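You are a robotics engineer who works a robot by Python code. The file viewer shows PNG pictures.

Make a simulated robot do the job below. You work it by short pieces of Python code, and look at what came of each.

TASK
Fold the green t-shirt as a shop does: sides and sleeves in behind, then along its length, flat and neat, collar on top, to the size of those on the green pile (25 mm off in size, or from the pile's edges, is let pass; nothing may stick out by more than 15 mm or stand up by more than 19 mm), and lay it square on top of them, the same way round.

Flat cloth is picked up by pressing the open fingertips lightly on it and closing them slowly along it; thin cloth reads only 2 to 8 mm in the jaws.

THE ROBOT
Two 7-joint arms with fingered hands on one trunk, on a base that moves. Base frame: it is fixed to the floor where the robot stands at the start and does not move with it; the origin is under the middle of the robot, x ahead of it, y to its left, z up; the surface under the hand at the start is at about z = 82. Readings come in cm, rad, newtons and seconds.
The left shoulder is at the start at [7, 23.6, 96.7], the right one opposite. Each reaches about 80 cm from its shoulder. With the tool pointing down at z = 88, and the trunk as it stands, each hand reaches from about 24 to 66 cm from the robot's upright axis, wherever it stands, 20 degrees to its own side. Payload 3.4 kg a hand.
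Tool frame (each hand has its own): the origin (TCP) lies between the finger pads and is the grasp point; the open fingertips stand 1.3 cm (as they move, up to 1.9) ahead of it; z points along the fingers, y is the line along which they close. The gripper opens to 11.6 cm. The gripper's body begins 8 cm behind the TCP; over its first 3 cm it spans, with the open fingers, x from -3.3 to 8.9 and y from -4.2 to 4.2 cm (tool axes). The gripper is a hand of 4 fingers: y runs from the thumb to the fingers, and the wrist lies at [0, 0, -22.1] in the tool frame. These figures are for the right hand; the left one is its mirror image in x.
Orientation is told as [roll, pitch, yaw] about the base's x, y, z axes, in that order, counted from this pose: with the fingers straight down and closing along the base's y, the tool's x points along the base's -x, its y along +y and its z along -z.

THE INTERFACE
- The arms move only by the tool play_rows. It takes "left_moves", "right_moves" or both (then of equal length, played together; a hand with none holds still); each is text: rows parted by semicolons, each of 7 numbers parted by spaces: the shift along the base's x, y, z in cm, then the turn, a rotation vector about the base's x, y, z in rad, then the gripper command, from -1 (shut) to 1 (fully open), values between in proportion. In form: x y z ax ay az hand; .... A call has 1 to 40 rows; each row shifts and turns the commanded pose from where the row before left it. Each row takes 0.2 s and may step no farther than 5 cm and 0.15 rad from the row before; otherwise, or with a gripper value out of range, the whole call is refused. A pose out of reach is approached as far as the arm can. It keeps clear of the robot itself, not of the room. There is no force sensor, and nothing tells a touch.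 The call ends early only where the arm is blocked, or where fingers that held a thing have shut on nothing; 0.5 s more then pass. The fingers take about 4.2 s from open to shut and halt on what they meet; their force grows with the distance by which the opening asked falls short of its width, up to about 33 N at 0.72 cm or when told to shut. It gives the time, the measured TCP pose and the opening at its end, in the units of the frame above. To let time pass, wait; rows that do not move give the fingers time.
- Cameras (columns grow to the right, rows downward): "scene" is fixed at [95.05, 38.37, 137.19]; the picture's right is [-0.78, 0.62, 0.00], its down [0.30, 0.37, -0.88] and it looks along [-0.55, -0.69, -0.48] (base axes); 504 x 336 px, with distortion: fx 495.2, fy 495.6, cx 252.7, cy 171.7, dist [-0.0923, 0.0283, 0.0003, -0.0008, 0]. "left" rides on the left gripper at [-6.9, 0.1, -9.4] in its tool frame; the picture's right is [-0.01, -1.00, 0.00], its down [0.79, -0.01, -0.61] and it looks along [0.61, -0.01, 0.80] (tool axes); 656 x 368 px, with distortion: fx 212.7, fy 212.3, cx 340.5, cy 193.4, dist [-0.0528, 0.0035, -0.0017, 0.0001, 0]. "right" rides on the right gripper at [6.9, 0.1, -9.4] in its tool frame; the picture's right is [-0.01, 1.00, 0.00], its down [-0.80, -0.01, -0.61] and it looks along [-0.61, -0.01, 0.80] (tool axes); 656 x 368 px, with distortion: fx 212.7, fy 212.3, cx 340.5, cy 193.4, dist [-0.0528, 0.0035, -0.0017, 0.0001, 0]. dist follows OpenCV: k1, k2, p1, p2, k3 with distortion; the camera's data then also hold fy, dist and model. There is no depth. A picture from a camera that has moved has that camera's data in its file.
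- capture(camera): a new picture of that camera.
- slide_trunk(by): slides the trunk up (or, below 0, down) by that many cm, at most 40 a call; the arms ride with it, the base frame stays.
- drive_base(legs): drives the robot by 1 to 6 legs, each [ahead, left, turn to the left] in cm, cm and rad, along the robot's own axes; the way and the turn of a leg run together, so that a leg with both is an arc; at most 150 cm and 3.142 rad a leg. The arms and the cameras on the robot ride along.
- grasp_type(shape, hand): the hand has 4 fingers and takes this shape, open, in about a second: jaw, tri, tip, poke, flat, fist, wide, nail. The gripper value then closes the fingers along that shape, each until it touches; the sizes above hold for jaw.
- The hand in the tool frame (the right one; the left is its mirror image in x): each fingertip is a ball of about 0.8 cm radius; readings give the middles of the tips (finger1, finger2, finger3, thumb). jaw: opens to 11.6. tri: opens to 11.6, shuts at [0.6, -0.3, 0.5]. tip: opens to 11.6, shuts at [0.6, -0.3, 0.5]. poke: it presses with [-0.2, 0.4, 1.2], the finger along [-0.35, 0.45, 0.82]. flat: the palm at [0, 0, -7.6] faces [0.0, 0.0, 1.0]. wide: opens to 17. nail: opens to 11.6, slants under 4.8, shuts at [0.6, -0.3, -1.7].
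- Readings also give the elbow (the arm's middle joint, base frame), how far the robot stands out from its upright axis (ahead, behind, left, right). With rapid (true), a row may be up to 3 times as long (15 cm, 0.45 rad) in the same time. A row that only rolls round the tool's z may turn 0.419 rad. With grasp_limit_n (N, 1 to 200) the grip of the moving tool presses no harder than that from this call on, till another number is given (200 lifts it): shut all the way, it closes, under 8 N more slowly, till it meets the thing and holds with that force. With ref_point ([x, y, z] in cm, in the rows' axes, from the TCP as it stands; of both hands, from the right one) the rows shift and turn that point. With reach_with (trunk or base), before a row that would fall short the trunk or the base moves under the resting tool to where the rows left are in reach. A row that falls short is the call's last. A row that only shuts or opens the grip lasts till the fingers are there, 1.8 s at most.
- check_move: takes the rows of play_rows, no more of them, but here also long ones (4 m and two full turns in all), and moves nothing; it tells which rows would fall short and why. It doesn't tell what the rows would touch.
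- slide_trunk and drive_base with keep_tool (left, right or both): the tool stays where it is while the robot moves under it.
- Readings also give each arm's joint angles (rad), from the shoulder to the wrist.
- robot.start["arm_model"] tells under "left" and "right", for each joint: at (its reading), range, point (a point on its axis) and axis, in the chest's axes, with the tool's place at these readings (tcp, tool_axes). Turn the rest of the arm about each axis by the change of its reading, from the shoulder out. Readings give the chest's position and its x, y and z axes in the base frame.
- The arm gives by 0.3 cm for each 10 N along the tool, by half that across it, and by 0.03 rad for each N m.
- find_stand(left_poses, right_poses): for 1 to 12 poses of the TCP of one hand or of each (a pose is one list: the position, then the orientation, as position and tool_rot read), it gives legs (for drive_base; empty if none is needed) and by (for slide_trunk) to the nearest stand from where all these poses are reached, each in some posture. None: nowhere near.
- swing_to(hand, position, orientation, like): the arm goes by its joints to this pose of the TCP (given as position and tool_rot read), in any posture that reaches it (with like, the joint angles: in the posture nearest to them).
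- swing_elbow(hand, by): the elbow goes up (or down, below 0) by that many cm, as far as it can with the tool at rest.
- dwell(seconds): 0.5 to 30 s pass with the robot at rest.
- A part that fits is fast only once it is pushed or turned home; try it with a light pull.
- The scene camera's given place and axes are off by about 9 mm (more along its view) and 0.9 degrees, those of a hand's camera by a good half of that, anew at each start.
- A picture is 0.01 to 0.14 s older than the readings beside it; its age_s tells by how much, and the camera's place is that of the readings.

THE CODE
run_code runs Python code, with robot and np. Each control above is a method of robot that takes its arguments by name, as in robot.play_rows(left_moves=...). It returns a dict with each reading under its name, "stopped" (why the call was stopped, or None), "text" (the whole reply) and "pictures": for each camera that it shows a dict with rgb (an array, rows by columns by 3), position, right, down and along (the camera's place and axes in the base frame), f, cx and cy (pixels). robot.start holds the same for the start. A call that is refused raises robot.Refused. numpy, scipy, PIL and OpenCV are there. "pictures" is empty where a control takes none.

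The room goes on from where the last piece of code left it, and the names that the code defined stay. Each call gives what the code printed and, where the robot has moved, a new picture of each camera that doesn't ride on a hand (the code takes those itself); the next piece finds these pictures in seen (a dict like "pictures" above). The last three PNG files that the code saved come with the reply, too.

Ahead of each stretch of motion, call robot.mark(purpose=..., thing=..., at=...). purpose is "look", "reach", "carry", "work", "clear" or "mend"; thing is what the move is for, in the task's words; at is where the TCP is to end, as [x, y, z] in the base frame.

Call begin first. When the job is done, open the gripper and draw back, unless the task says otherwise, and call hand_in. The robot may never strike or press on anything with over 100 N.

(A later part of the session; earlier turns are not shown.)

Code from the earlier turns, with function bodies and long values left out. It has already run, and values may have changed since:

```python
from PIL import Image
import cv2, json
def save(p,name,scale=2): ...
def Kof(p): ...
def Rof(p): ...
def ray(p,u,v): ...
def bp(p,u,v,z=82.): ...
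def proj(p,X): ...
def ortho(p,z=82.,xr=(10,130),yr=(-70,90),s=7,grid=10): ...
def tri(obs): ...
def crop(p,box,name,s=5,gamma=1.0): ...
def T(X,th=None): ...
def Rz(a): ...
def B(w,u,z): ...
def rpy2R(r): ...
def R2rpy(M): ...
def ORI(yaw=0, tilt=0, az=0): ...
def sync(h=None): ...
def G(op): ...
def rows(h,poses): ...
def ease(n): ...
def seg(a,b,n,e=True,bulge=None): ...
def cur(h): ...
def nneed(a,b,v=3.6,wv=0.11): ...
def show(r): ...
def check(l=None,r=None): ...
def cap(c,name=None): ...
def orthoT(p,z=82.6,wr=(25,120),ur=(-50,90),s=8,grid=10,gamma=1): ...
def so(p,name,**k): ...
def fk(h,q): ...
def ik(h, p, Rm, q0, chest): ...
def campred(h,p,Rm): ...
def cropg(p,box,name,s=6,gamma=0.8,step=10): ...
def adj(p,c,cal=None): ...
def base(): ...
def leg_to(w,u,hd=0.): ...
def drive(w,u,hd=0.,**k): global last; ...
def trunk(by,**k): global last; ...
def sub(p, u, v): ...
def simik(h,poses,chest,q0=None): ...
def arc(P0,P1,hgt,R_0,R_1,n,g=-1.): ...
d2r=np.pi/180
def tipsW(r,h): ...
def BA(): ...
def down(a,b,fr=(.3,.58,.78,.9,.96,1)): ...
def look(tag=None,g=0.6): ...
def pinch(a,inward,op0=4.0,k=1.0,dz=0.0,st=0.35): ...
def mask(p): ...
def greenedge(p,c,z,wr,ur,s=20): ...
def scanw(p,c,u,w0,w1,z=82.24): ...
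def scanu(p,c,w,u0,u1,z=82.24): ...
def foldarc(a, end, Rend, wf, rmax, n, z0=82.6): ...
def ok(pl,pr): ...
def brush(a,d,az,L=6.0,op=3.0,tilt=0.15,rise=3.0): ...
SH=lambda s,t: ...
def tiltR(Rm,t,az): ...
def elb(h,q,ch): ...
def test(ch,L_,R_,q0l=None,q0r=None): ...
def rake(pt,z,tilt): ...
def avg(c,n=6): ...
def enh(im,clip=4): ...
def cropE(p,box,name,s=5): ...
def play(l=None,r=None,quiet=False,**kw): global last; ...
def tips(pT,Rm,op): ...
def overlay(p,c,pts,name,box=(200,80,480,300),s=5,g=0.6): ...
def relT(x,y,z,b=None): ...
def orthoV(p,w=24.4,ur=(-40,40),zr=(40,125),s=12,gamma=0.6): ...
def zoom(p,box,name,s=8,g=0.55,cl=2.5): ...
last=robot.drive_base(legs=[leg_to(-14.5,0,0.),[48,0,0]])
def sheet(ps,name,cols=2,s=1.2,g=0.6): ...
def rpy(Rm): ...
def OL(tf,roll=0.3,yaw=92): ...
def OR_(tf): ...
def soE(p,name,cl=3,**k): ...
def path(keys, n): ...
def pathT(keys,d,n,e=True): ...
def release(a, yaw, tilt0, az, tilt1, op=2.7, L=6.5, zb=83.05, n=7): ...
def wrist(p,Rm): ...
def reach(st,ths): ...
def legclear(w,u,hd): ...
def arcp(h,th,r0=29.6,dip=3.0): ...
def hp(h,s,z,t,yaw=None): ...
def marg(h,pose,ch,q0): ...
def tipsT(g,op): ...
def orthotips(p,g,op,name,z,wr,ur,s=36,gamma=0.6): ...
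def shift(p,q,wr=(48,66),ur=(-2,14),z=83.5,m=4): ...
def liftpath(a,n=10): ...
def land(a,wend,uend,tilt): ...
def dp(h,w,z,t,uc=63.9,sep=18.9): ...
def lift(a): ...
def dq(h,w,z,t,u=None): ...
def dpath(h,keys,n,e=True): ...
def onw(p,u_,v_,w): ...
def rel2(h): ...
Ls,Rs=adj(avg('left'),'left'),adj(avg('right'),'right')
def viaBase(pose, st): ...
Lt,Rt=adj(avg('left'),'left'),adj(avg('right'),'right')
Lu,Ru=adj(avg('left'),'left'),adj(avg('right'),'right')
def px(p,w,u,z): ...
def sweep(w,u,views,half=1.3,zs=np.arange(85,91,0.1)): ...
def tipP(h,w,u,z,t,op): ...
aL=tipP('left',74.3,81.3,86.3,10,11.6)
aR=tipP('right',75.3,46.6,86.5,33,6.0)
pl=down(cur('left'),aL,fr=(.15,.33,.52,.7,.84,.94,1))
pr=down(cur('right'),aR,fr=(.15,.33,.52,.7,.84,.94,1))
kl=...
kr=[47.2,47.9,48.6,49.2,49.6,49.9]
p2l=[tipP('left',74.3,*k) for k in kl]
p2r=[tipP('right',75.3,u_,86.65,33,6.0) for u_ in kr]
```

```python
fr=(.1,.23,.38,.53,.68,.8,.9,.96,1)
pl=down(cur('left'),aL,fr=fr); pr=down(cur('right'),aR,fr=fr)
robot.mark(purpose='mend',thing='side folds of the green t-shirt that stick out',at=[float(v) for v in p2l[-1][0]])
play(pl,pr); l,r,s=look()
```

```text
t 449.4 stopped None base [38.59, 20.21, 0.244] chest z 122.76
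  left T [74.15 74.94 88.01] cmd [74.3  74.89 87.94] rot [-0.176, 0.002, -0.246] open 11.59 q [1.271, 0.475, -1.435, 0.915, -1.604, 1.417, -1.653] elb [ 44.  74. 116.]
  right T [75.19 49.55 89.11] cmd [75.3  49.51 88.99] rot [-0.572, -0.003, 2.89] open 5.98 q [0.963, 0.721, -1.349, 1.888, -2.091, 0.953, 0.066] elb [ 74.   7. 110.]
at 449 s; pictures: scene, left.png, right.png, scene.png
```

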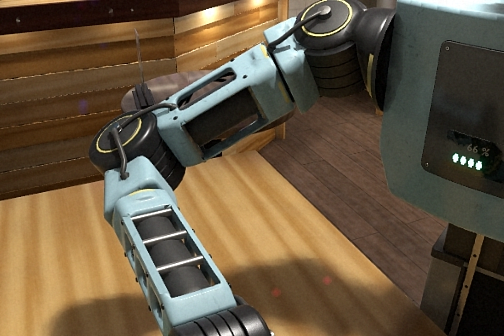

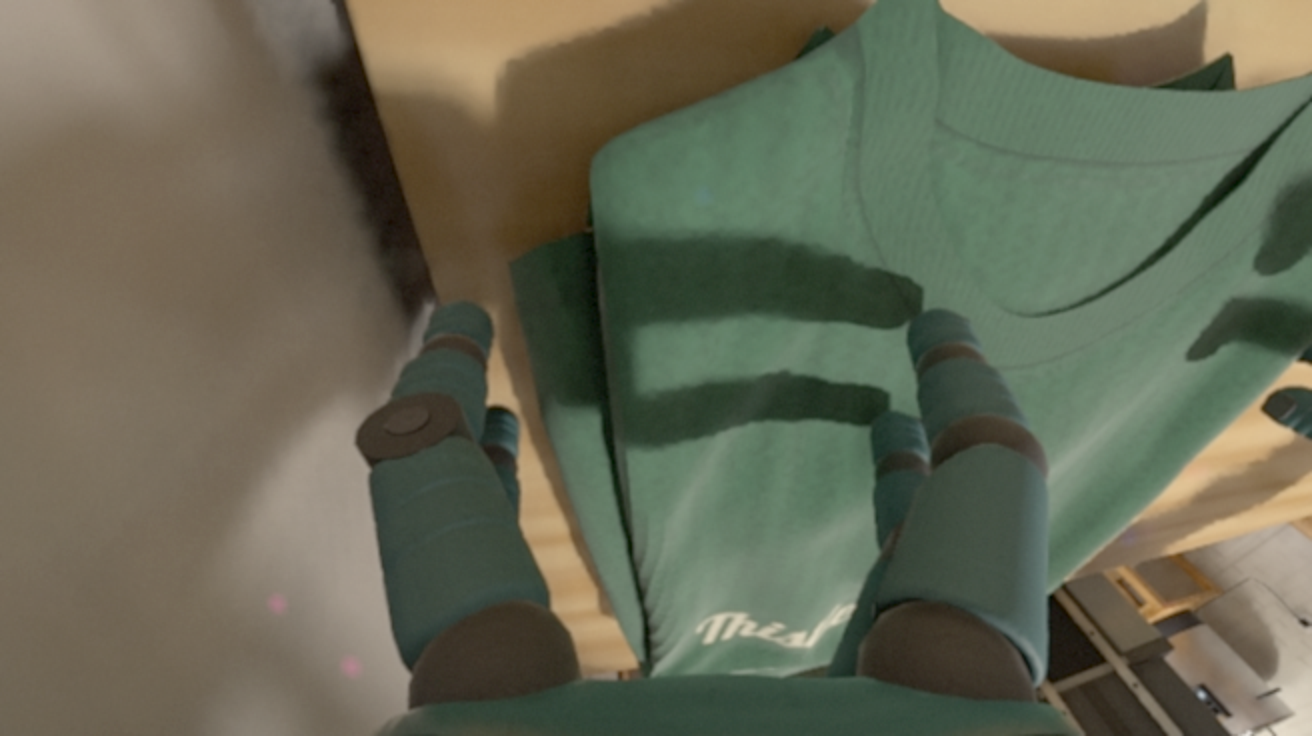

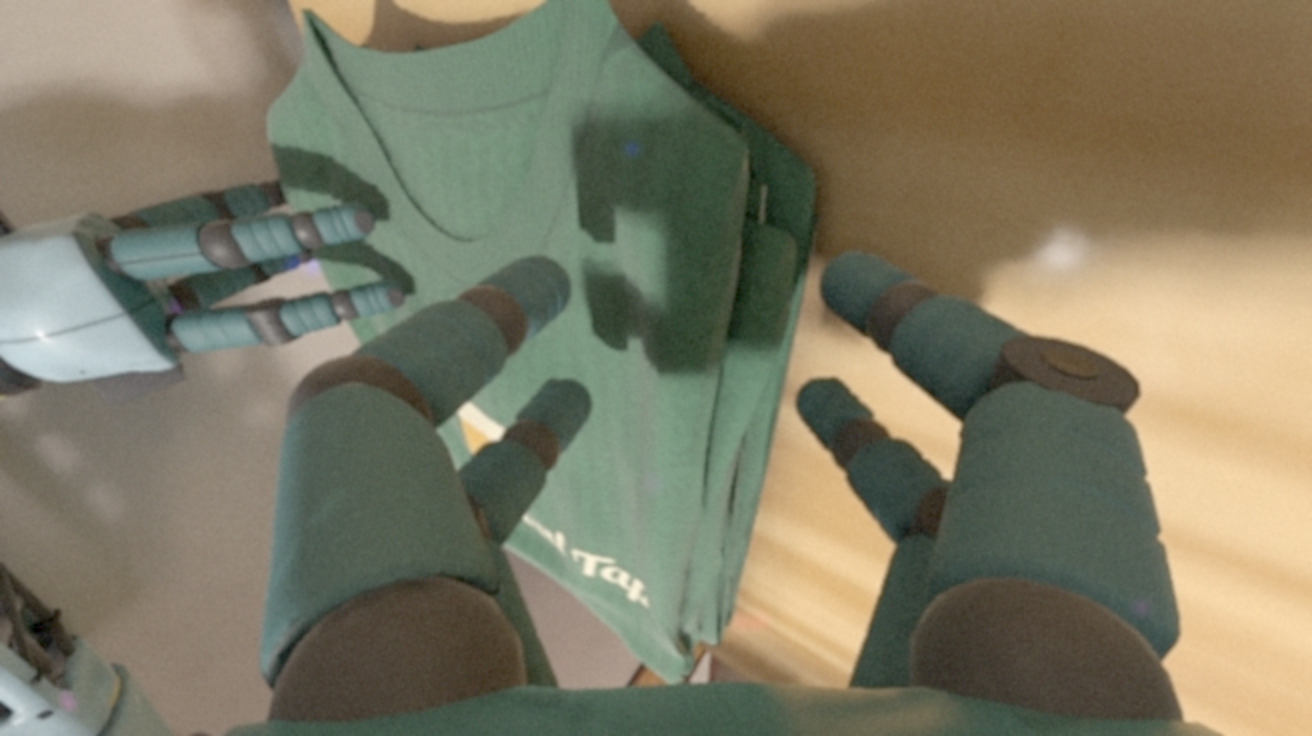

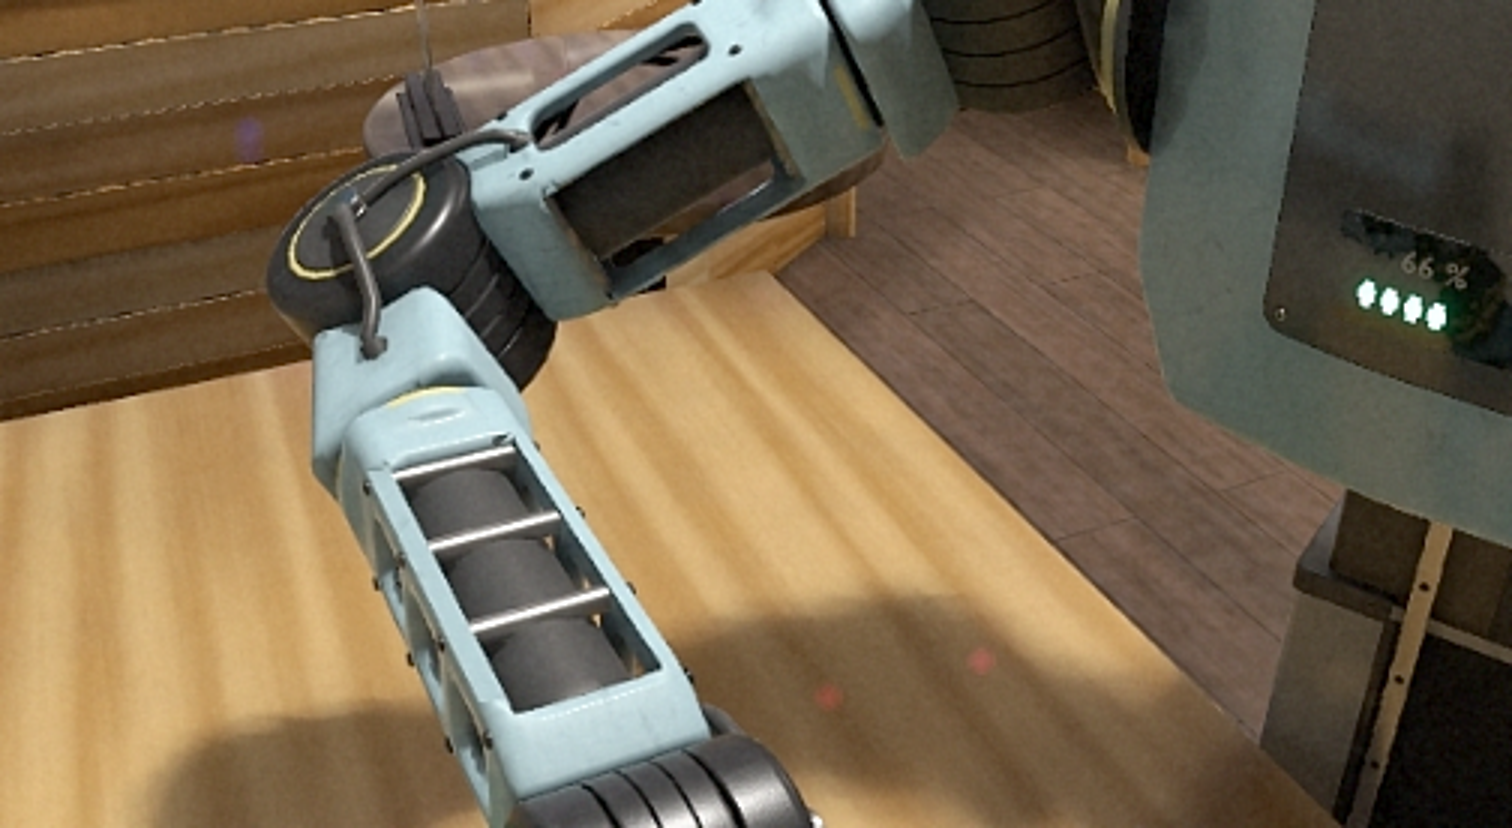

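```python
Lv,Rv=adj(avg('left'),'left'),adj(avg('right'),'right')
zoom(Lv,(205,55,325,230),'z1.png',s=7)
zoom(Rv,(340,40,440,220),'z2.png',s=7)
for z in(85.3,85.8,86.3,86.8): print(z,T(bp(Lv,255,131,z)).round(1),T(bp(Lu,258,92,z)).round(1),T(bp(Ls,570,47.5,z)).round(1),'|',T(bp(Lv,294,116,z)).round(1),T(bp(Lu,281,79,z)).round(1),T(bp(Ls,603,68,z)).round(1))
print(last['left_fingertips'],last['right_fingertips'])
```

```text
85.3 [77.4 80.  85.3] [77.4 80.1 85.3] [72.9 80.2 85.3] | [78.2 77.8 85.3] [78.4 78.  85.3] [80.7 78.2 85.3]
85.8 [77.6 79.9 85.8] [77.5 79.9 85.8] [72.2 80.2 85.8] | [78.3 77.7 85.8] [78.5 77.9 85.8] [79.8 78.3 85.8]
86.3 [77.8 79.8 86.3] [77.6 79.8 86.3] [71.5 80.3 86.3] | [78.5 77.7 86.3] [78.5 77.9 86.3] [78.9 78.3 86.3]
86.8 [78.  79.7 86.8] [77.7 79.7 86.8] [70.8 80.3 86.8] | [78.6 77.7 86.8] [78.6 77.8 86.8] [78.1 78.4 86.8]
[[-1.88, 6.59, 0.48], [1.92, 6.63, 0.45], [1.87, -6.61, 0.5], [-1.92, -6.57, 0.48]] [[1.89, 3.83, 0.56], [-1.89, 3.74, 0.5], [-1.95, -3.8, 0.57], [1.67, -3.84, 0.45]]
at 449 s; pictures: z1.png, z2.png
```

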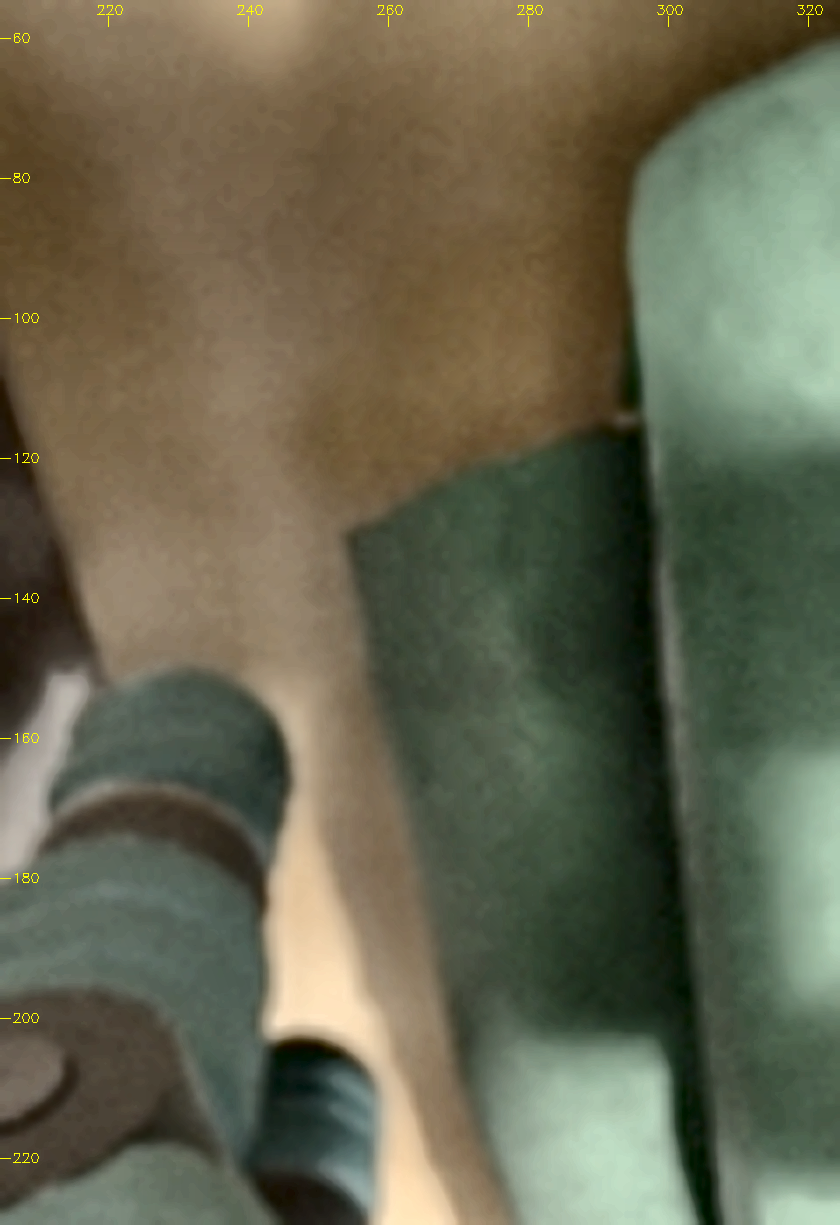

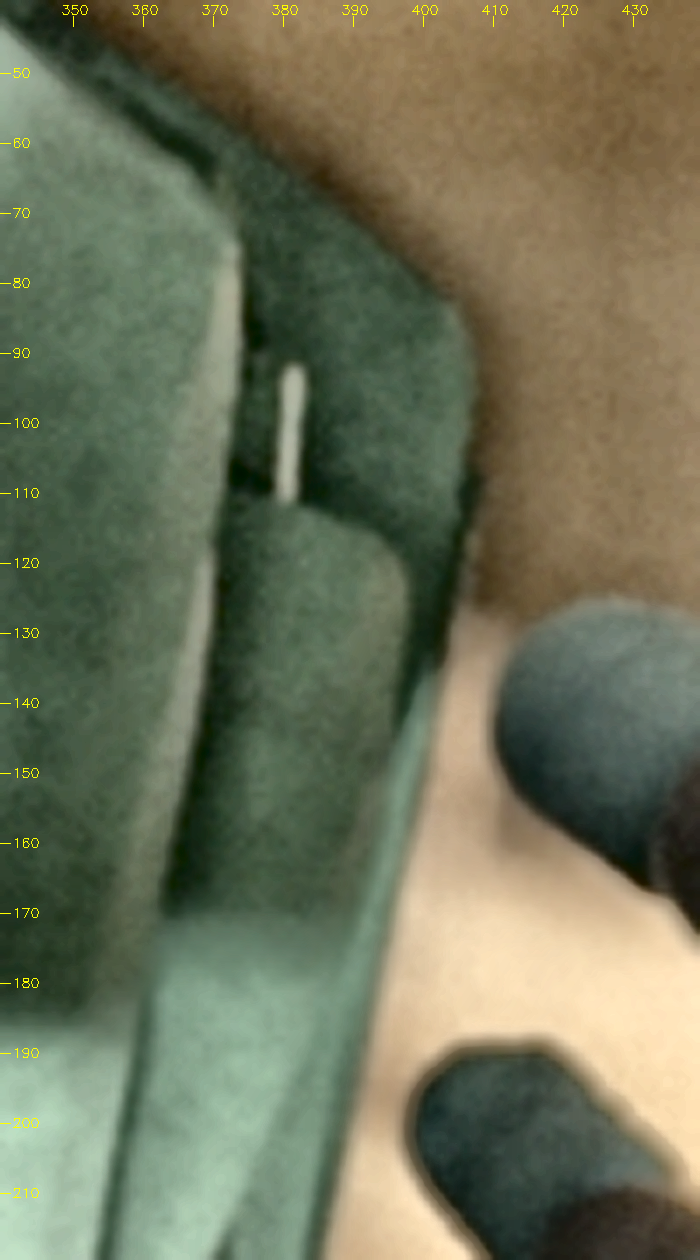

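```python
for z in(85.5,86,86.5,87): print(z,T(bp(Rv,396,120,z)).round(1),T(bp(Ru,328,80,z)).round(1))
kl=[(81.1,85.7,10,11.4),(80.6,85.5,10.5,11),(80,85.6,11,10.3),(79.4,85.85,11.5,9.7),(78.9,86.15,12,9.2),(78.4,86.45,12.5,8.8),(77.9,86.65,13,8.4),(77.6,86.7,13,8.2)]
kr=[(46.9,86.3),(47.3,86.2),(47.9,86.25),(48.5,86.35),(49.0,86.5),(49.4,86.6),(49.7,86.65),(49.8,86.65)]
p2l=[tipP('left',74.3,*k) for k in kl]; p2r=[tipP('right',75.0,u_,z_,33,6.0) for u_,z_ in kr]
ok(p2l,p2r); play(p2l,p2r); l,r,s=look()
```

```text
85.5 [77.4 48.5 85.5] [76.5 48.3 85.5]
86 [77.6 48.3 86. ] [76.6 48.3 86. ]
86.5 [77.7 48.2 86.5] [76.7 48.3 86.5]
87 [77.9 48.  87. ] [76.8 48.2 87. ]
t 451.5 stopped None base [38.58, 20.21, 0.244] chest z 122.77
  left T [74.1  73.04 88.41] cmd [74.3  72.94 88.29] rot [-0.225, 0.003, -0.246] open 8.35 q [1.262, 0.478, -1.417, 0.949, -1.574, 1.428, -1.628] elb [ 44.  74. 115.]
  right T [74.86 52.63 89.28] cmd [75.   52.71 89.14] rot [-0.571, 0.0, 2.887] open 6.1 q [0.986, 0.607, -1.353, 1.799, -2.11, 0.981, 0.089] elb [ 74.  10. 110.]
at 452 s; pictures: scene, left.png, right.png, scene.png
```

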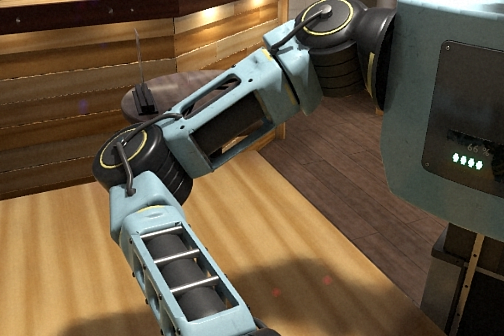

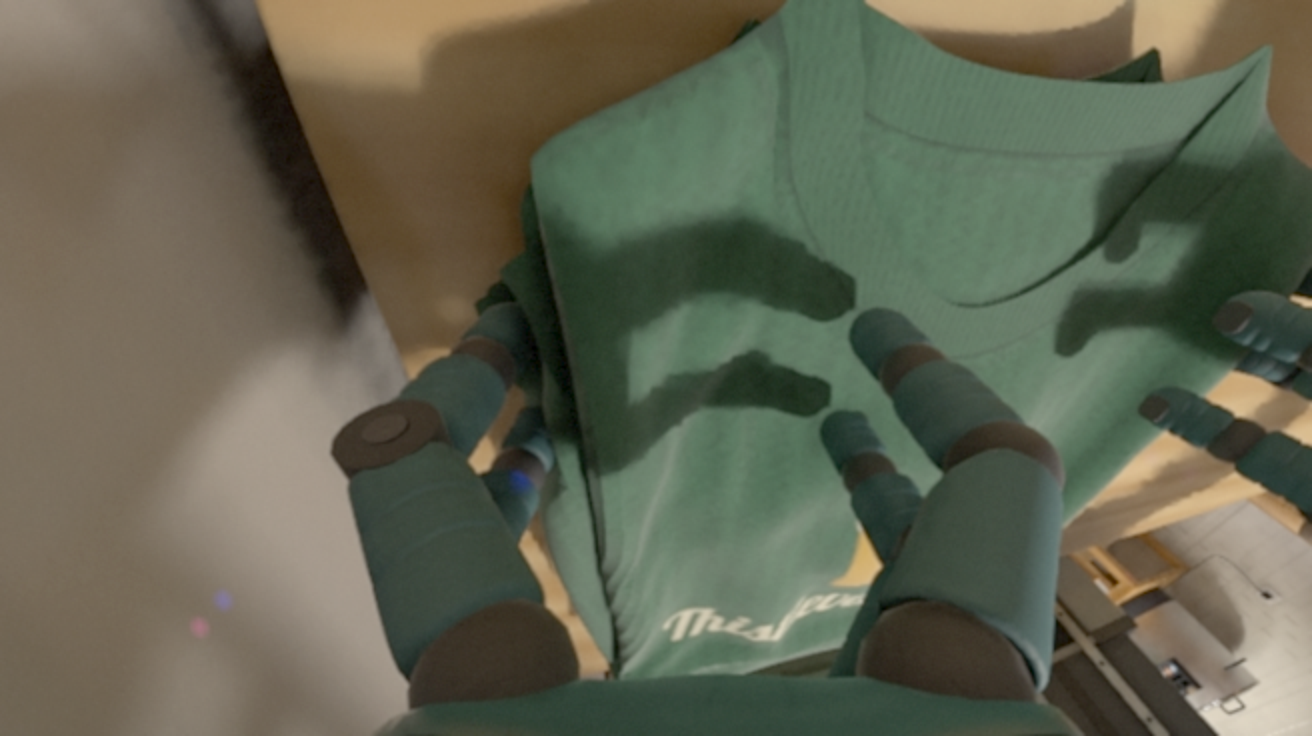

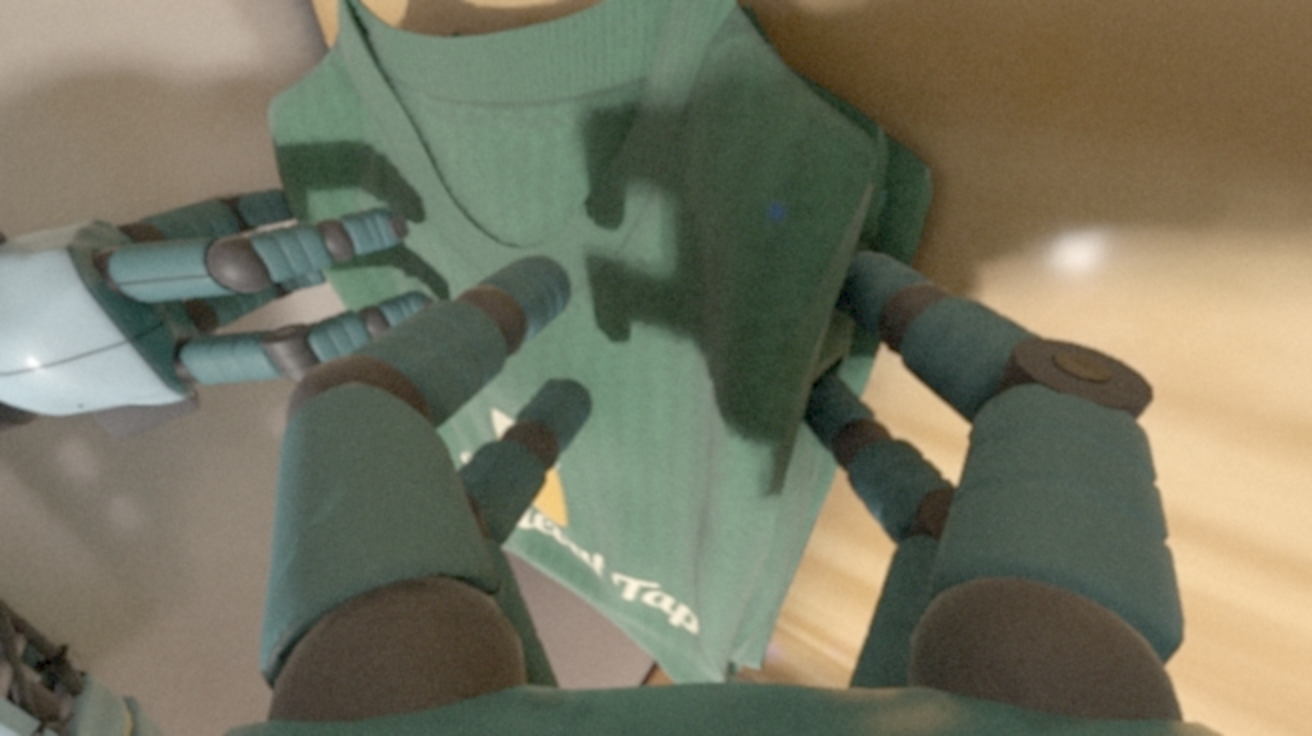

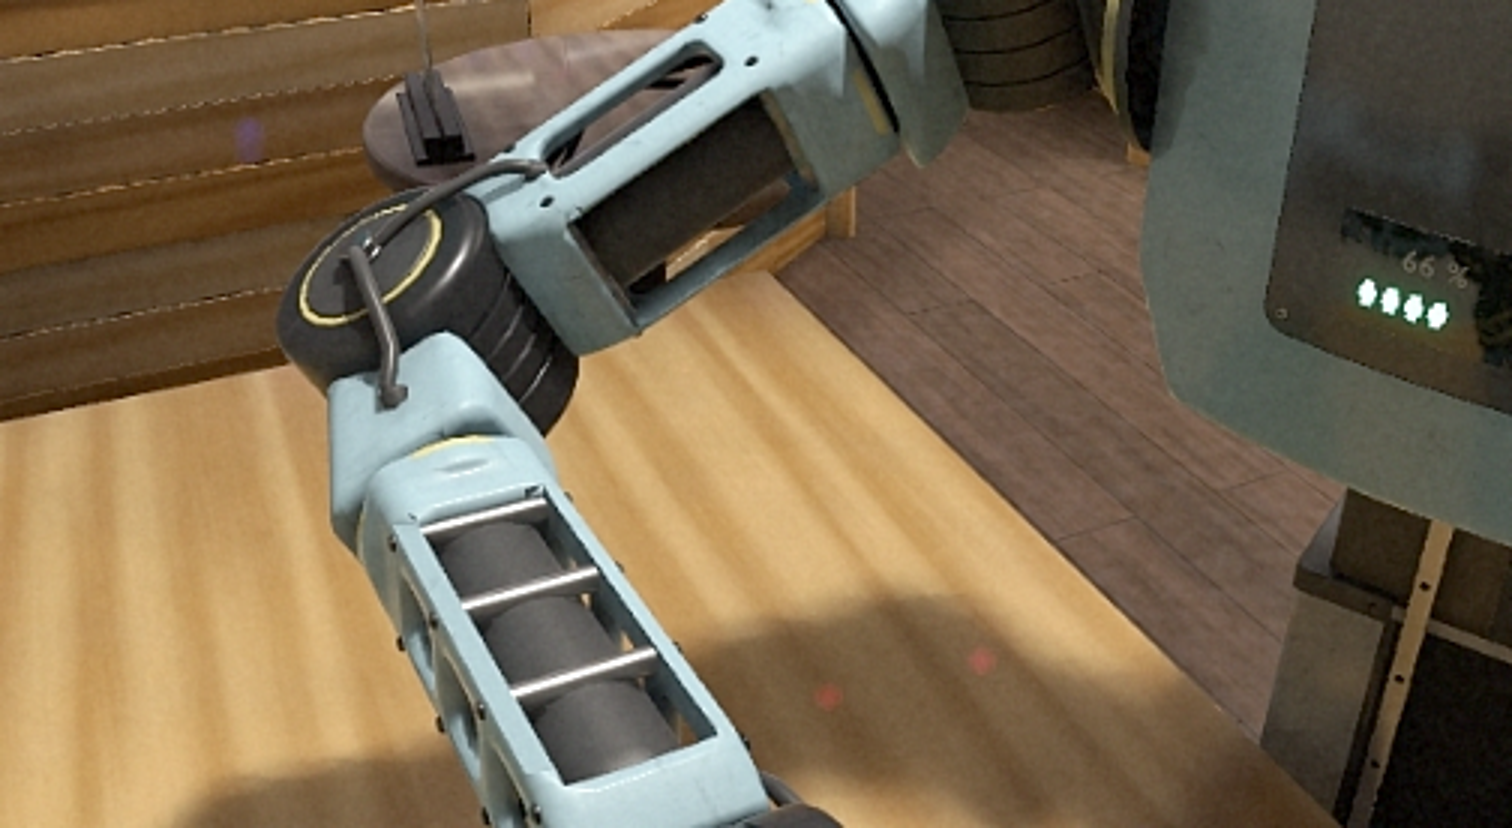

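```python
Lw,Rw=adj(avg('left'),'left'),adj(avg('right'),'right')
kl=[(78.2,86.7,12.5,8.7),(79.1,86.7,12,9.5),(80.1,86.8,11,10.5),(80.9,87.0,10,11.3),(81.3,87.6,10,11.6)]
kr=[(49.3,86.7),(48.6,86.7),(47.8,86.8),(47.0,87.0),(46.6,87.6)]
p2l=[tipP('left',74.3,*k) for k in kl]; p2r=[tipP('right',75.0,u_,z_,33,6.0) for u_,z_ in kr]
ok(p2l,p2r); play(p2l,p2r)
Lx,Rx=adj(avg('left'),'left'),adj(avg('right'),'right')
ims=[orthoT(p,z=86.8,wr=(50,85),ur=(64,84),s=24,grid=2,gamma=0.55) for p in(Lv,Lw,Lx)]; Image.fromarray(np.hstack(ims)).save('o1.png')
ims=[orthoT(p,z=86.8,wr=(50,85),ur=(44,64),s=24,grid=2,gamma=0.55) for p in(Rv,Rw,Rx)]; Image.fromarray(np.hstack(ims)).save('o2.png')
crop(Lx,(0,0,656,368),'left.png',2,0.6)
```

```text
t 453.2 stopped None base [38.59, 20.21, 0.244] chest z 122.76
  left T [74.14 74.91 89.33] cmd [74.3  74.89 89.24] rot [-0.178, -0.005, -0.253] open 11.59 q [1.288, 0.496, -1.428, 0.951, -1.599, 1.435, -1.642] elb [ 44.  75. 116.]
  right T [74.86 49.55 90.2 ] cmd [75.   49.51 90.09] rot [-0.576, 0.0, 2.888] open 5.98 q [0.97, 0.73, -1.333, 1.92, -2.093, 0.976, 0.084] elb [ 74.   7. 111.]
at 453 s; pictures: scene, o1.png, o2.png, left.png
```

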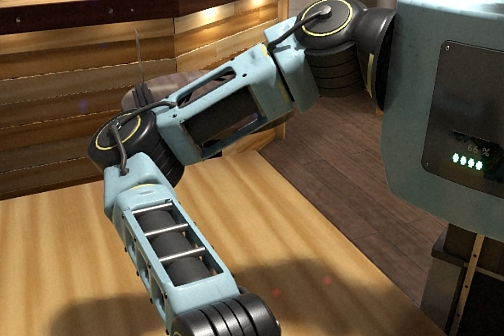

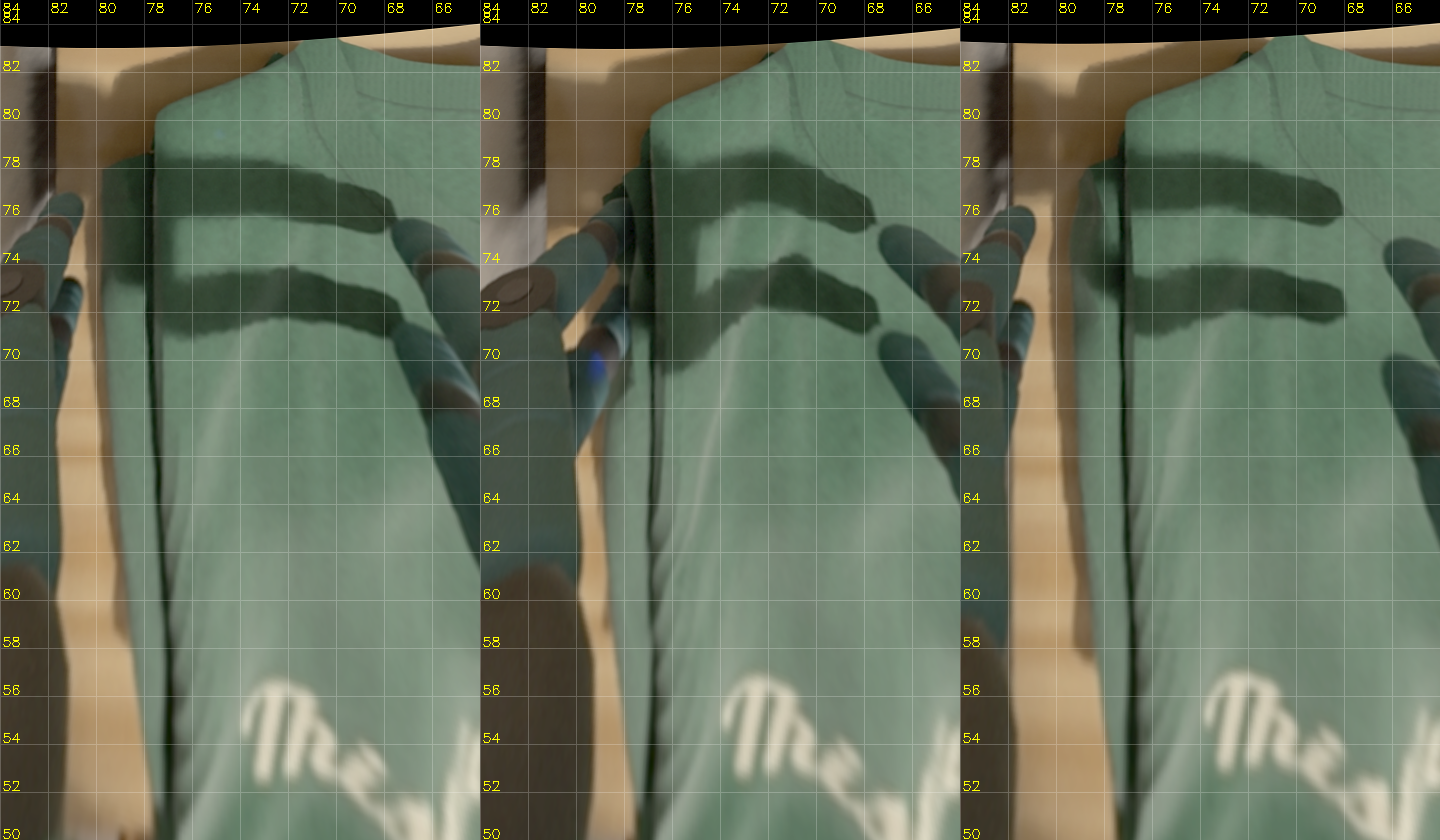

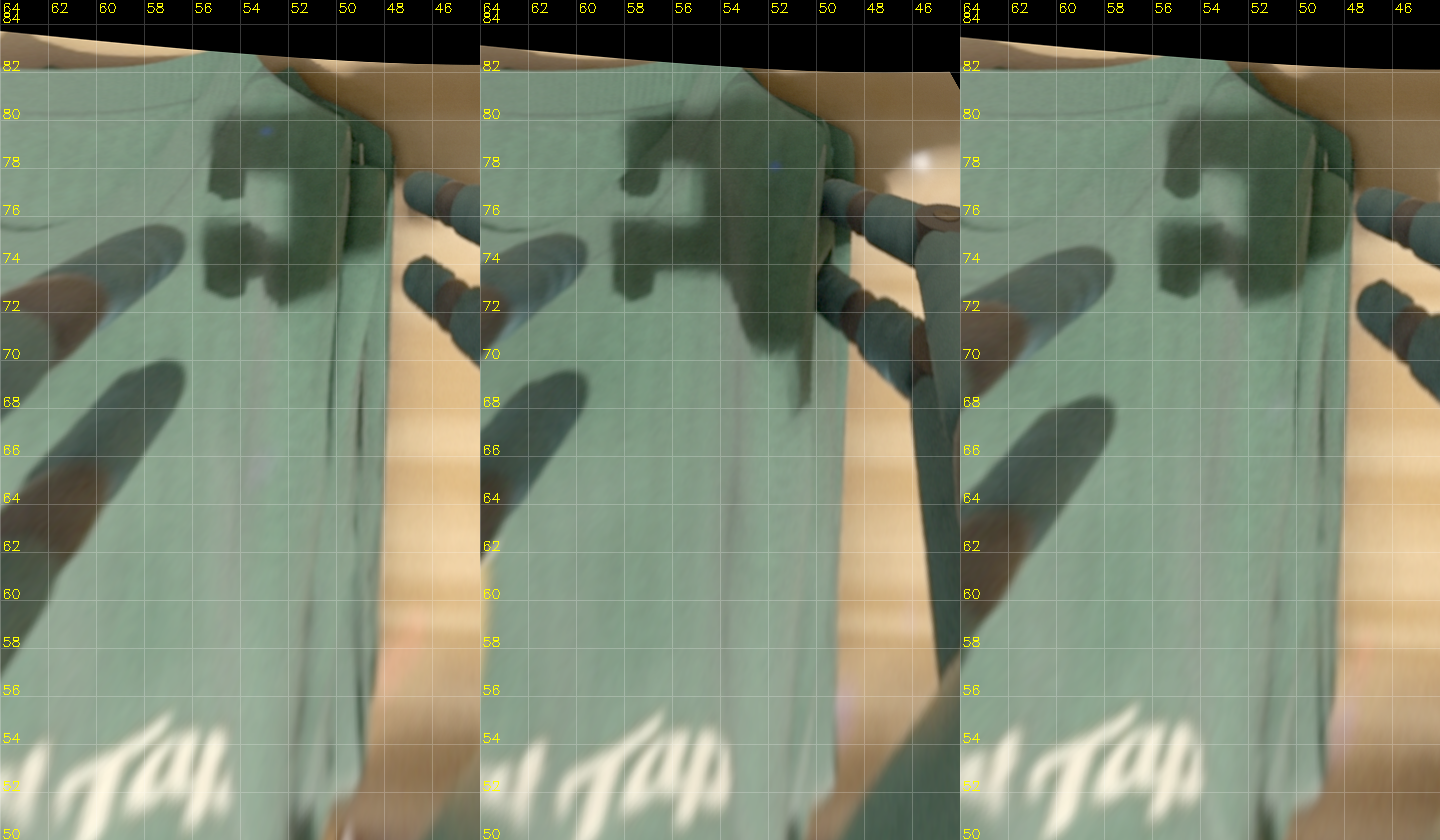

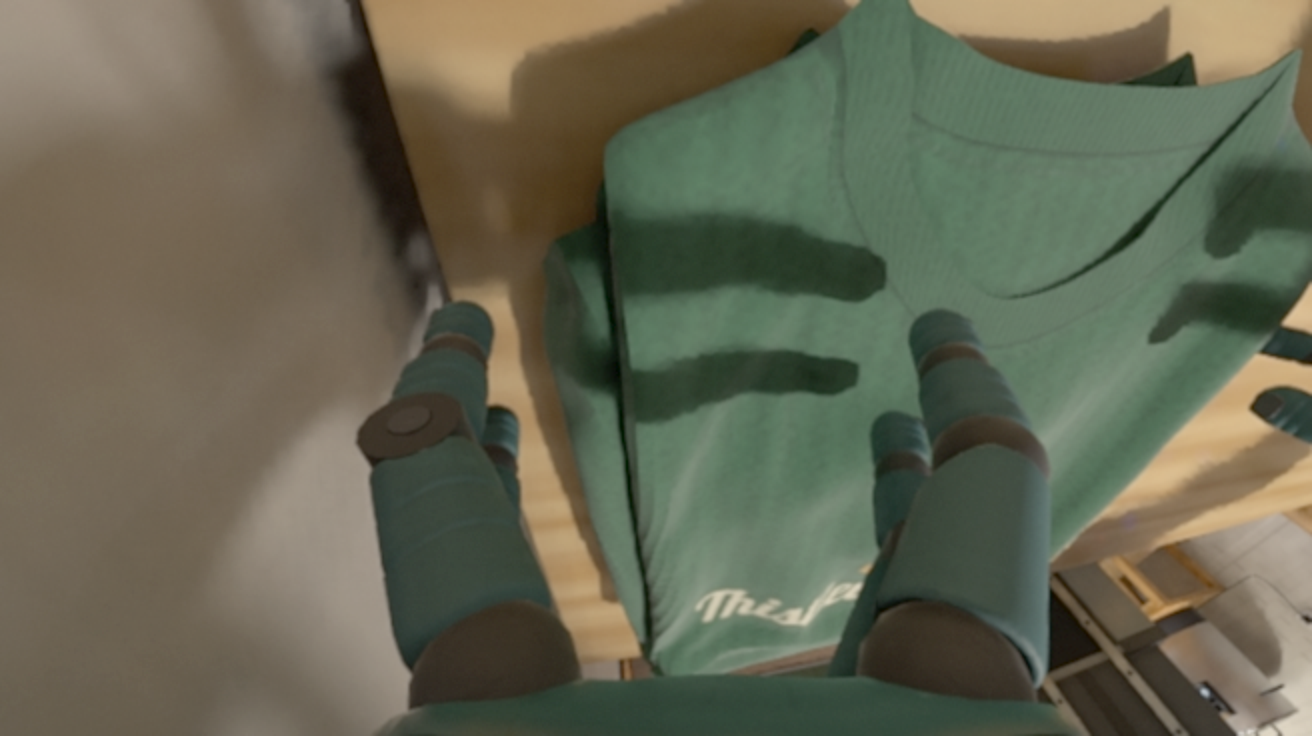

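```python
kl=[(80.6,88.3,11,10.8),(79.6,88.7,12,9.8),(78.7,88.6,13,8.9),(78.3,88.0,13,8.5),(78.3,87.3,13,8.5),(78.25,86.7,13,8.5),(78.15,86.3,13,8.5),(78.0,86.2,13,8.4),
    (77.6,86.2,14,8.0),(77.1,86.2,14.5,7.5),(76.6,86.2,15.5,7.0),(76.1,86.2,16.5,6.5),(75.6,86.2,17.5,6.0),(75.1,86.2,18,5.5)]
p2l=[tipP('left',74.2,*k) for k in kl]
print([T(x[0]-22.1*x[1][:,2]).round(1)[1] for x in p2l])
ok(p2l,None); play(p2l,None); l,r,s=look(); print(last['left_fingertips'])
```

```text
[np.float64(78.8), np.float64(78.7), np.float64(78.7), np.float64(78.5), np.float64(78.5), np.float64(78.4), np.float64(78.3), np.float64(78.2), np.float64(78.4), np.float64(78.4), np.float64(78.5), np.float64(78.6), np.float64(78.8), np.float64(78.7)]
t 456.6 stopped None base [38.58, 20.21, 0.244] chest z 122.77
  left T [74.02 72.02 88.04] cmd [74.2  71.88 87.77] rot [-0.307, -0.002, -0.253] open 5.59 q [1.236, 0.469, -1.386, 0.915, -1.518, 1.435, -1.681] elb [ 44.  74. 115.]
  right T [74.84 49.58 90.2 ] cmd [75.   49.51 90.09] rot [-0.576, 0.0, 2.89] open 6.0 q [0.97, 0.728, -1.333, 1.92, -2.093, 0.976, 0.084] elb [ 74.   7. 111.]
[[-1.92, 3.67, 0.4], [1.9, 3.78, 0.36], [1.88, -3.46, 0.5], [-1.99, -3.53, 0.5]]
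at 457 s; pictures: scene, left.png, right.png, scene.png
```

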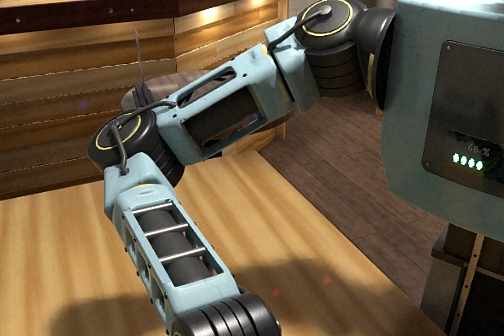

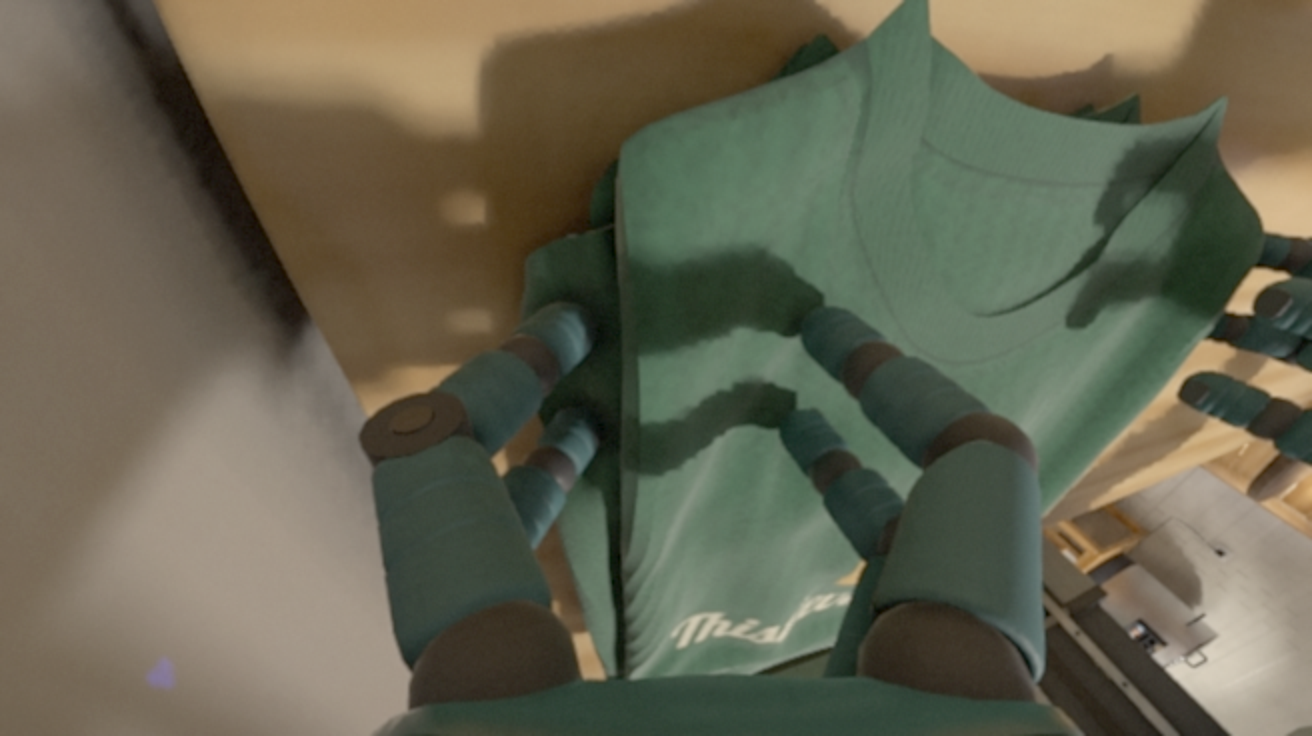

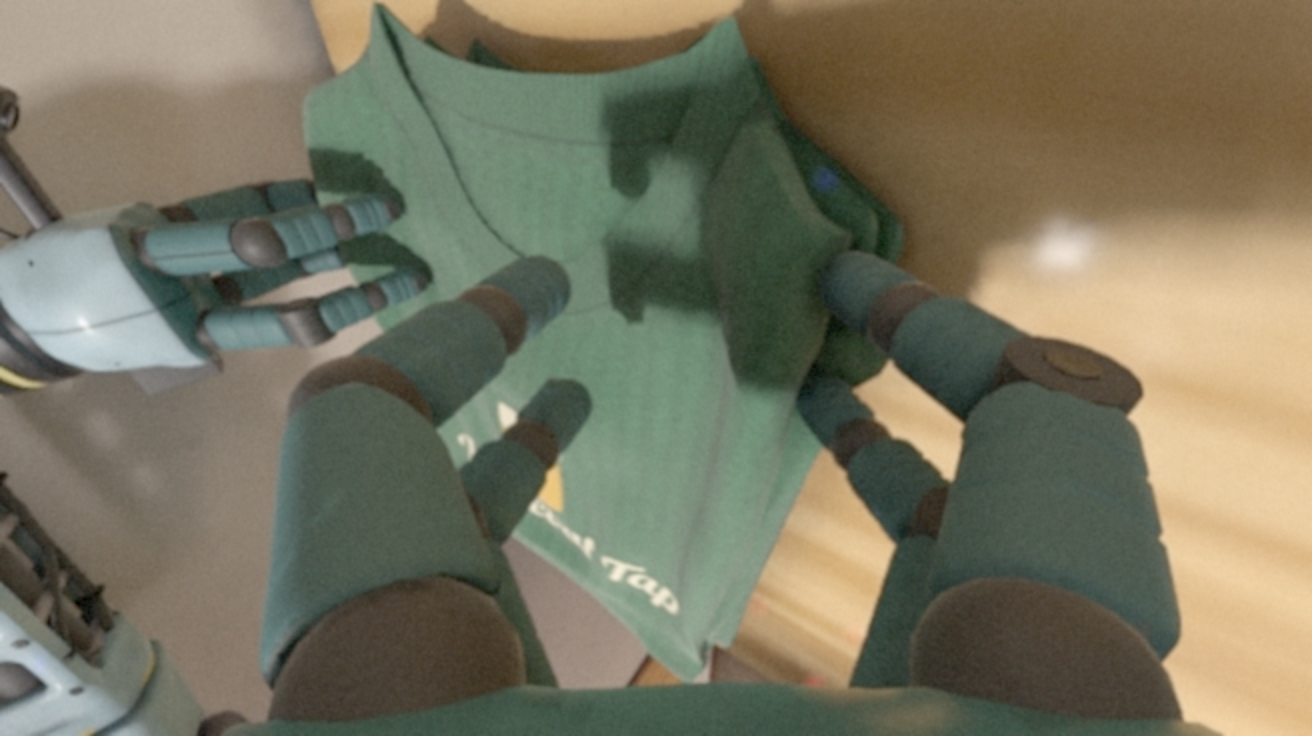

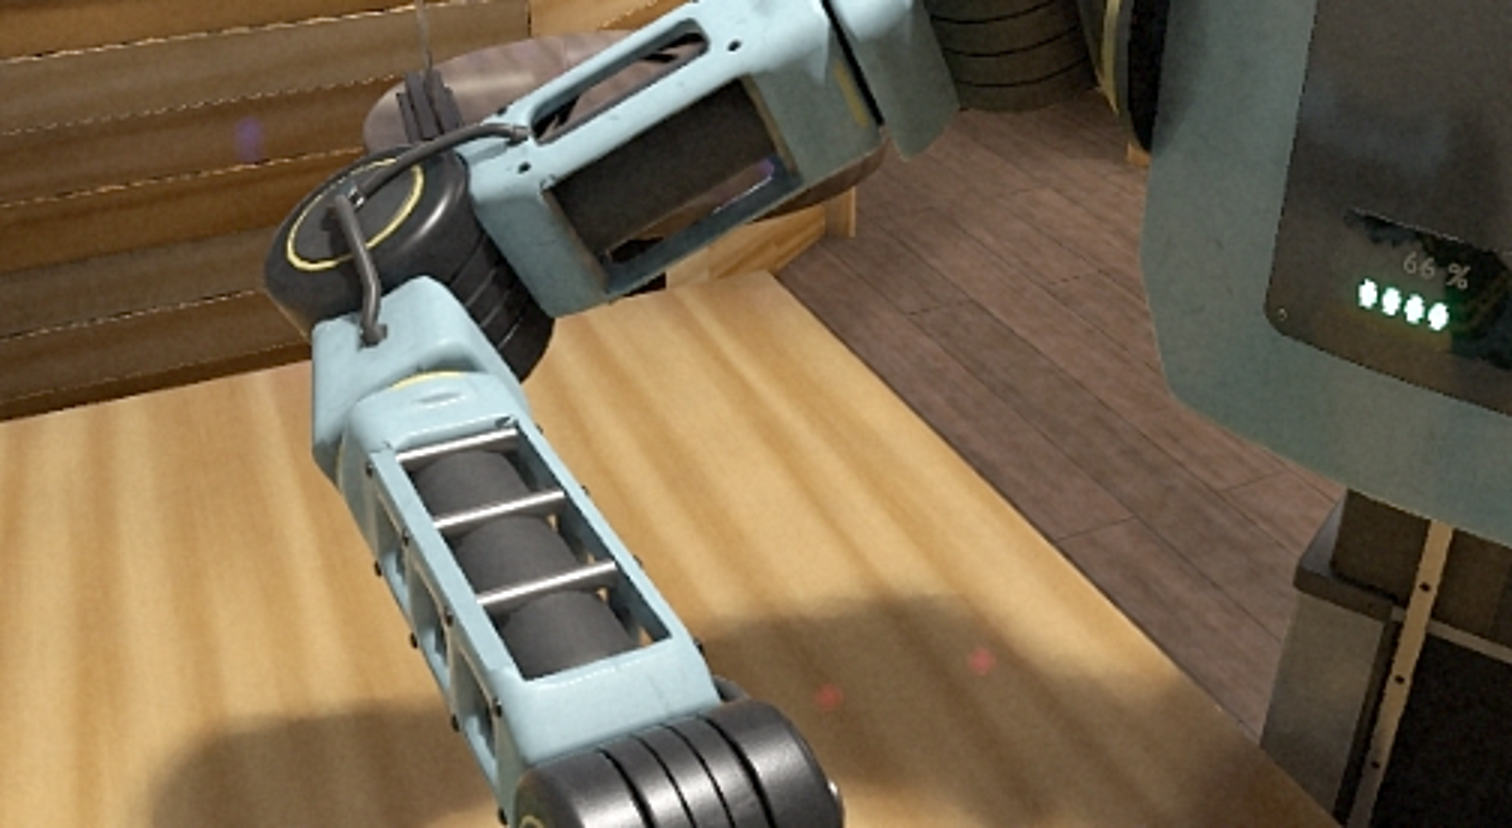

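```python
print(cur('left'),cur('right'))
```

```text
(array([89.77866058, 51.10690813, 87.77253859]), array([[-0.96841568,  0.23713766, -0.0770507 ],
       [ 0.24934129,  0.92101804, -0.2992569 ],
       [-0.        , -0.30901699, -0.95105652]]), -0.051724137931034475) (array([84.977217  , 29.25014598, 90.08896362]), array([[ 0.96841568, -0.2091152 ,  0.135801  ],
       [-0.24934129, -0.81218173,  0.52743698],
       [ 0.        , -0.54463904, -0.83867057]]), 0.034482758620689724)
at 457 s; pictures: none, as the robot has not moved
```

```python
Ly=adj(avg('left'),'left'); Ry=adj(avg('right'),'right')
def big(p,name,k=2,g=0.7):
    im=(255*(p['rgb']/255.)**g).astype('u1'); Image.fromarray(cv2.resize(im,None,fx=k,fy=k,interpolation=cv2.INTER_CUBIC)).save(name)
big(Ly,'a.png'); big(Ry,'b.png')
a=orthoT(Ly,z=87,wr=(44,88),ur=(42,84),s=18,grid=2,gamma=0.7); b=orthoT(Ry,z=87,wr=(44,88),ur=(42,84),s=18,grid=2,gamma=0.7)
Image.fromarray(np.hstack([a,b])).save('c.png')
print(T(Ly['position']),T(Ry['position']))
```

```text
[81.77317182 75.51323437 97.23967337] [80.93745008 44.70211266 98.03752208]
at 457 s; pictures: a.png, b.png, c.png
```

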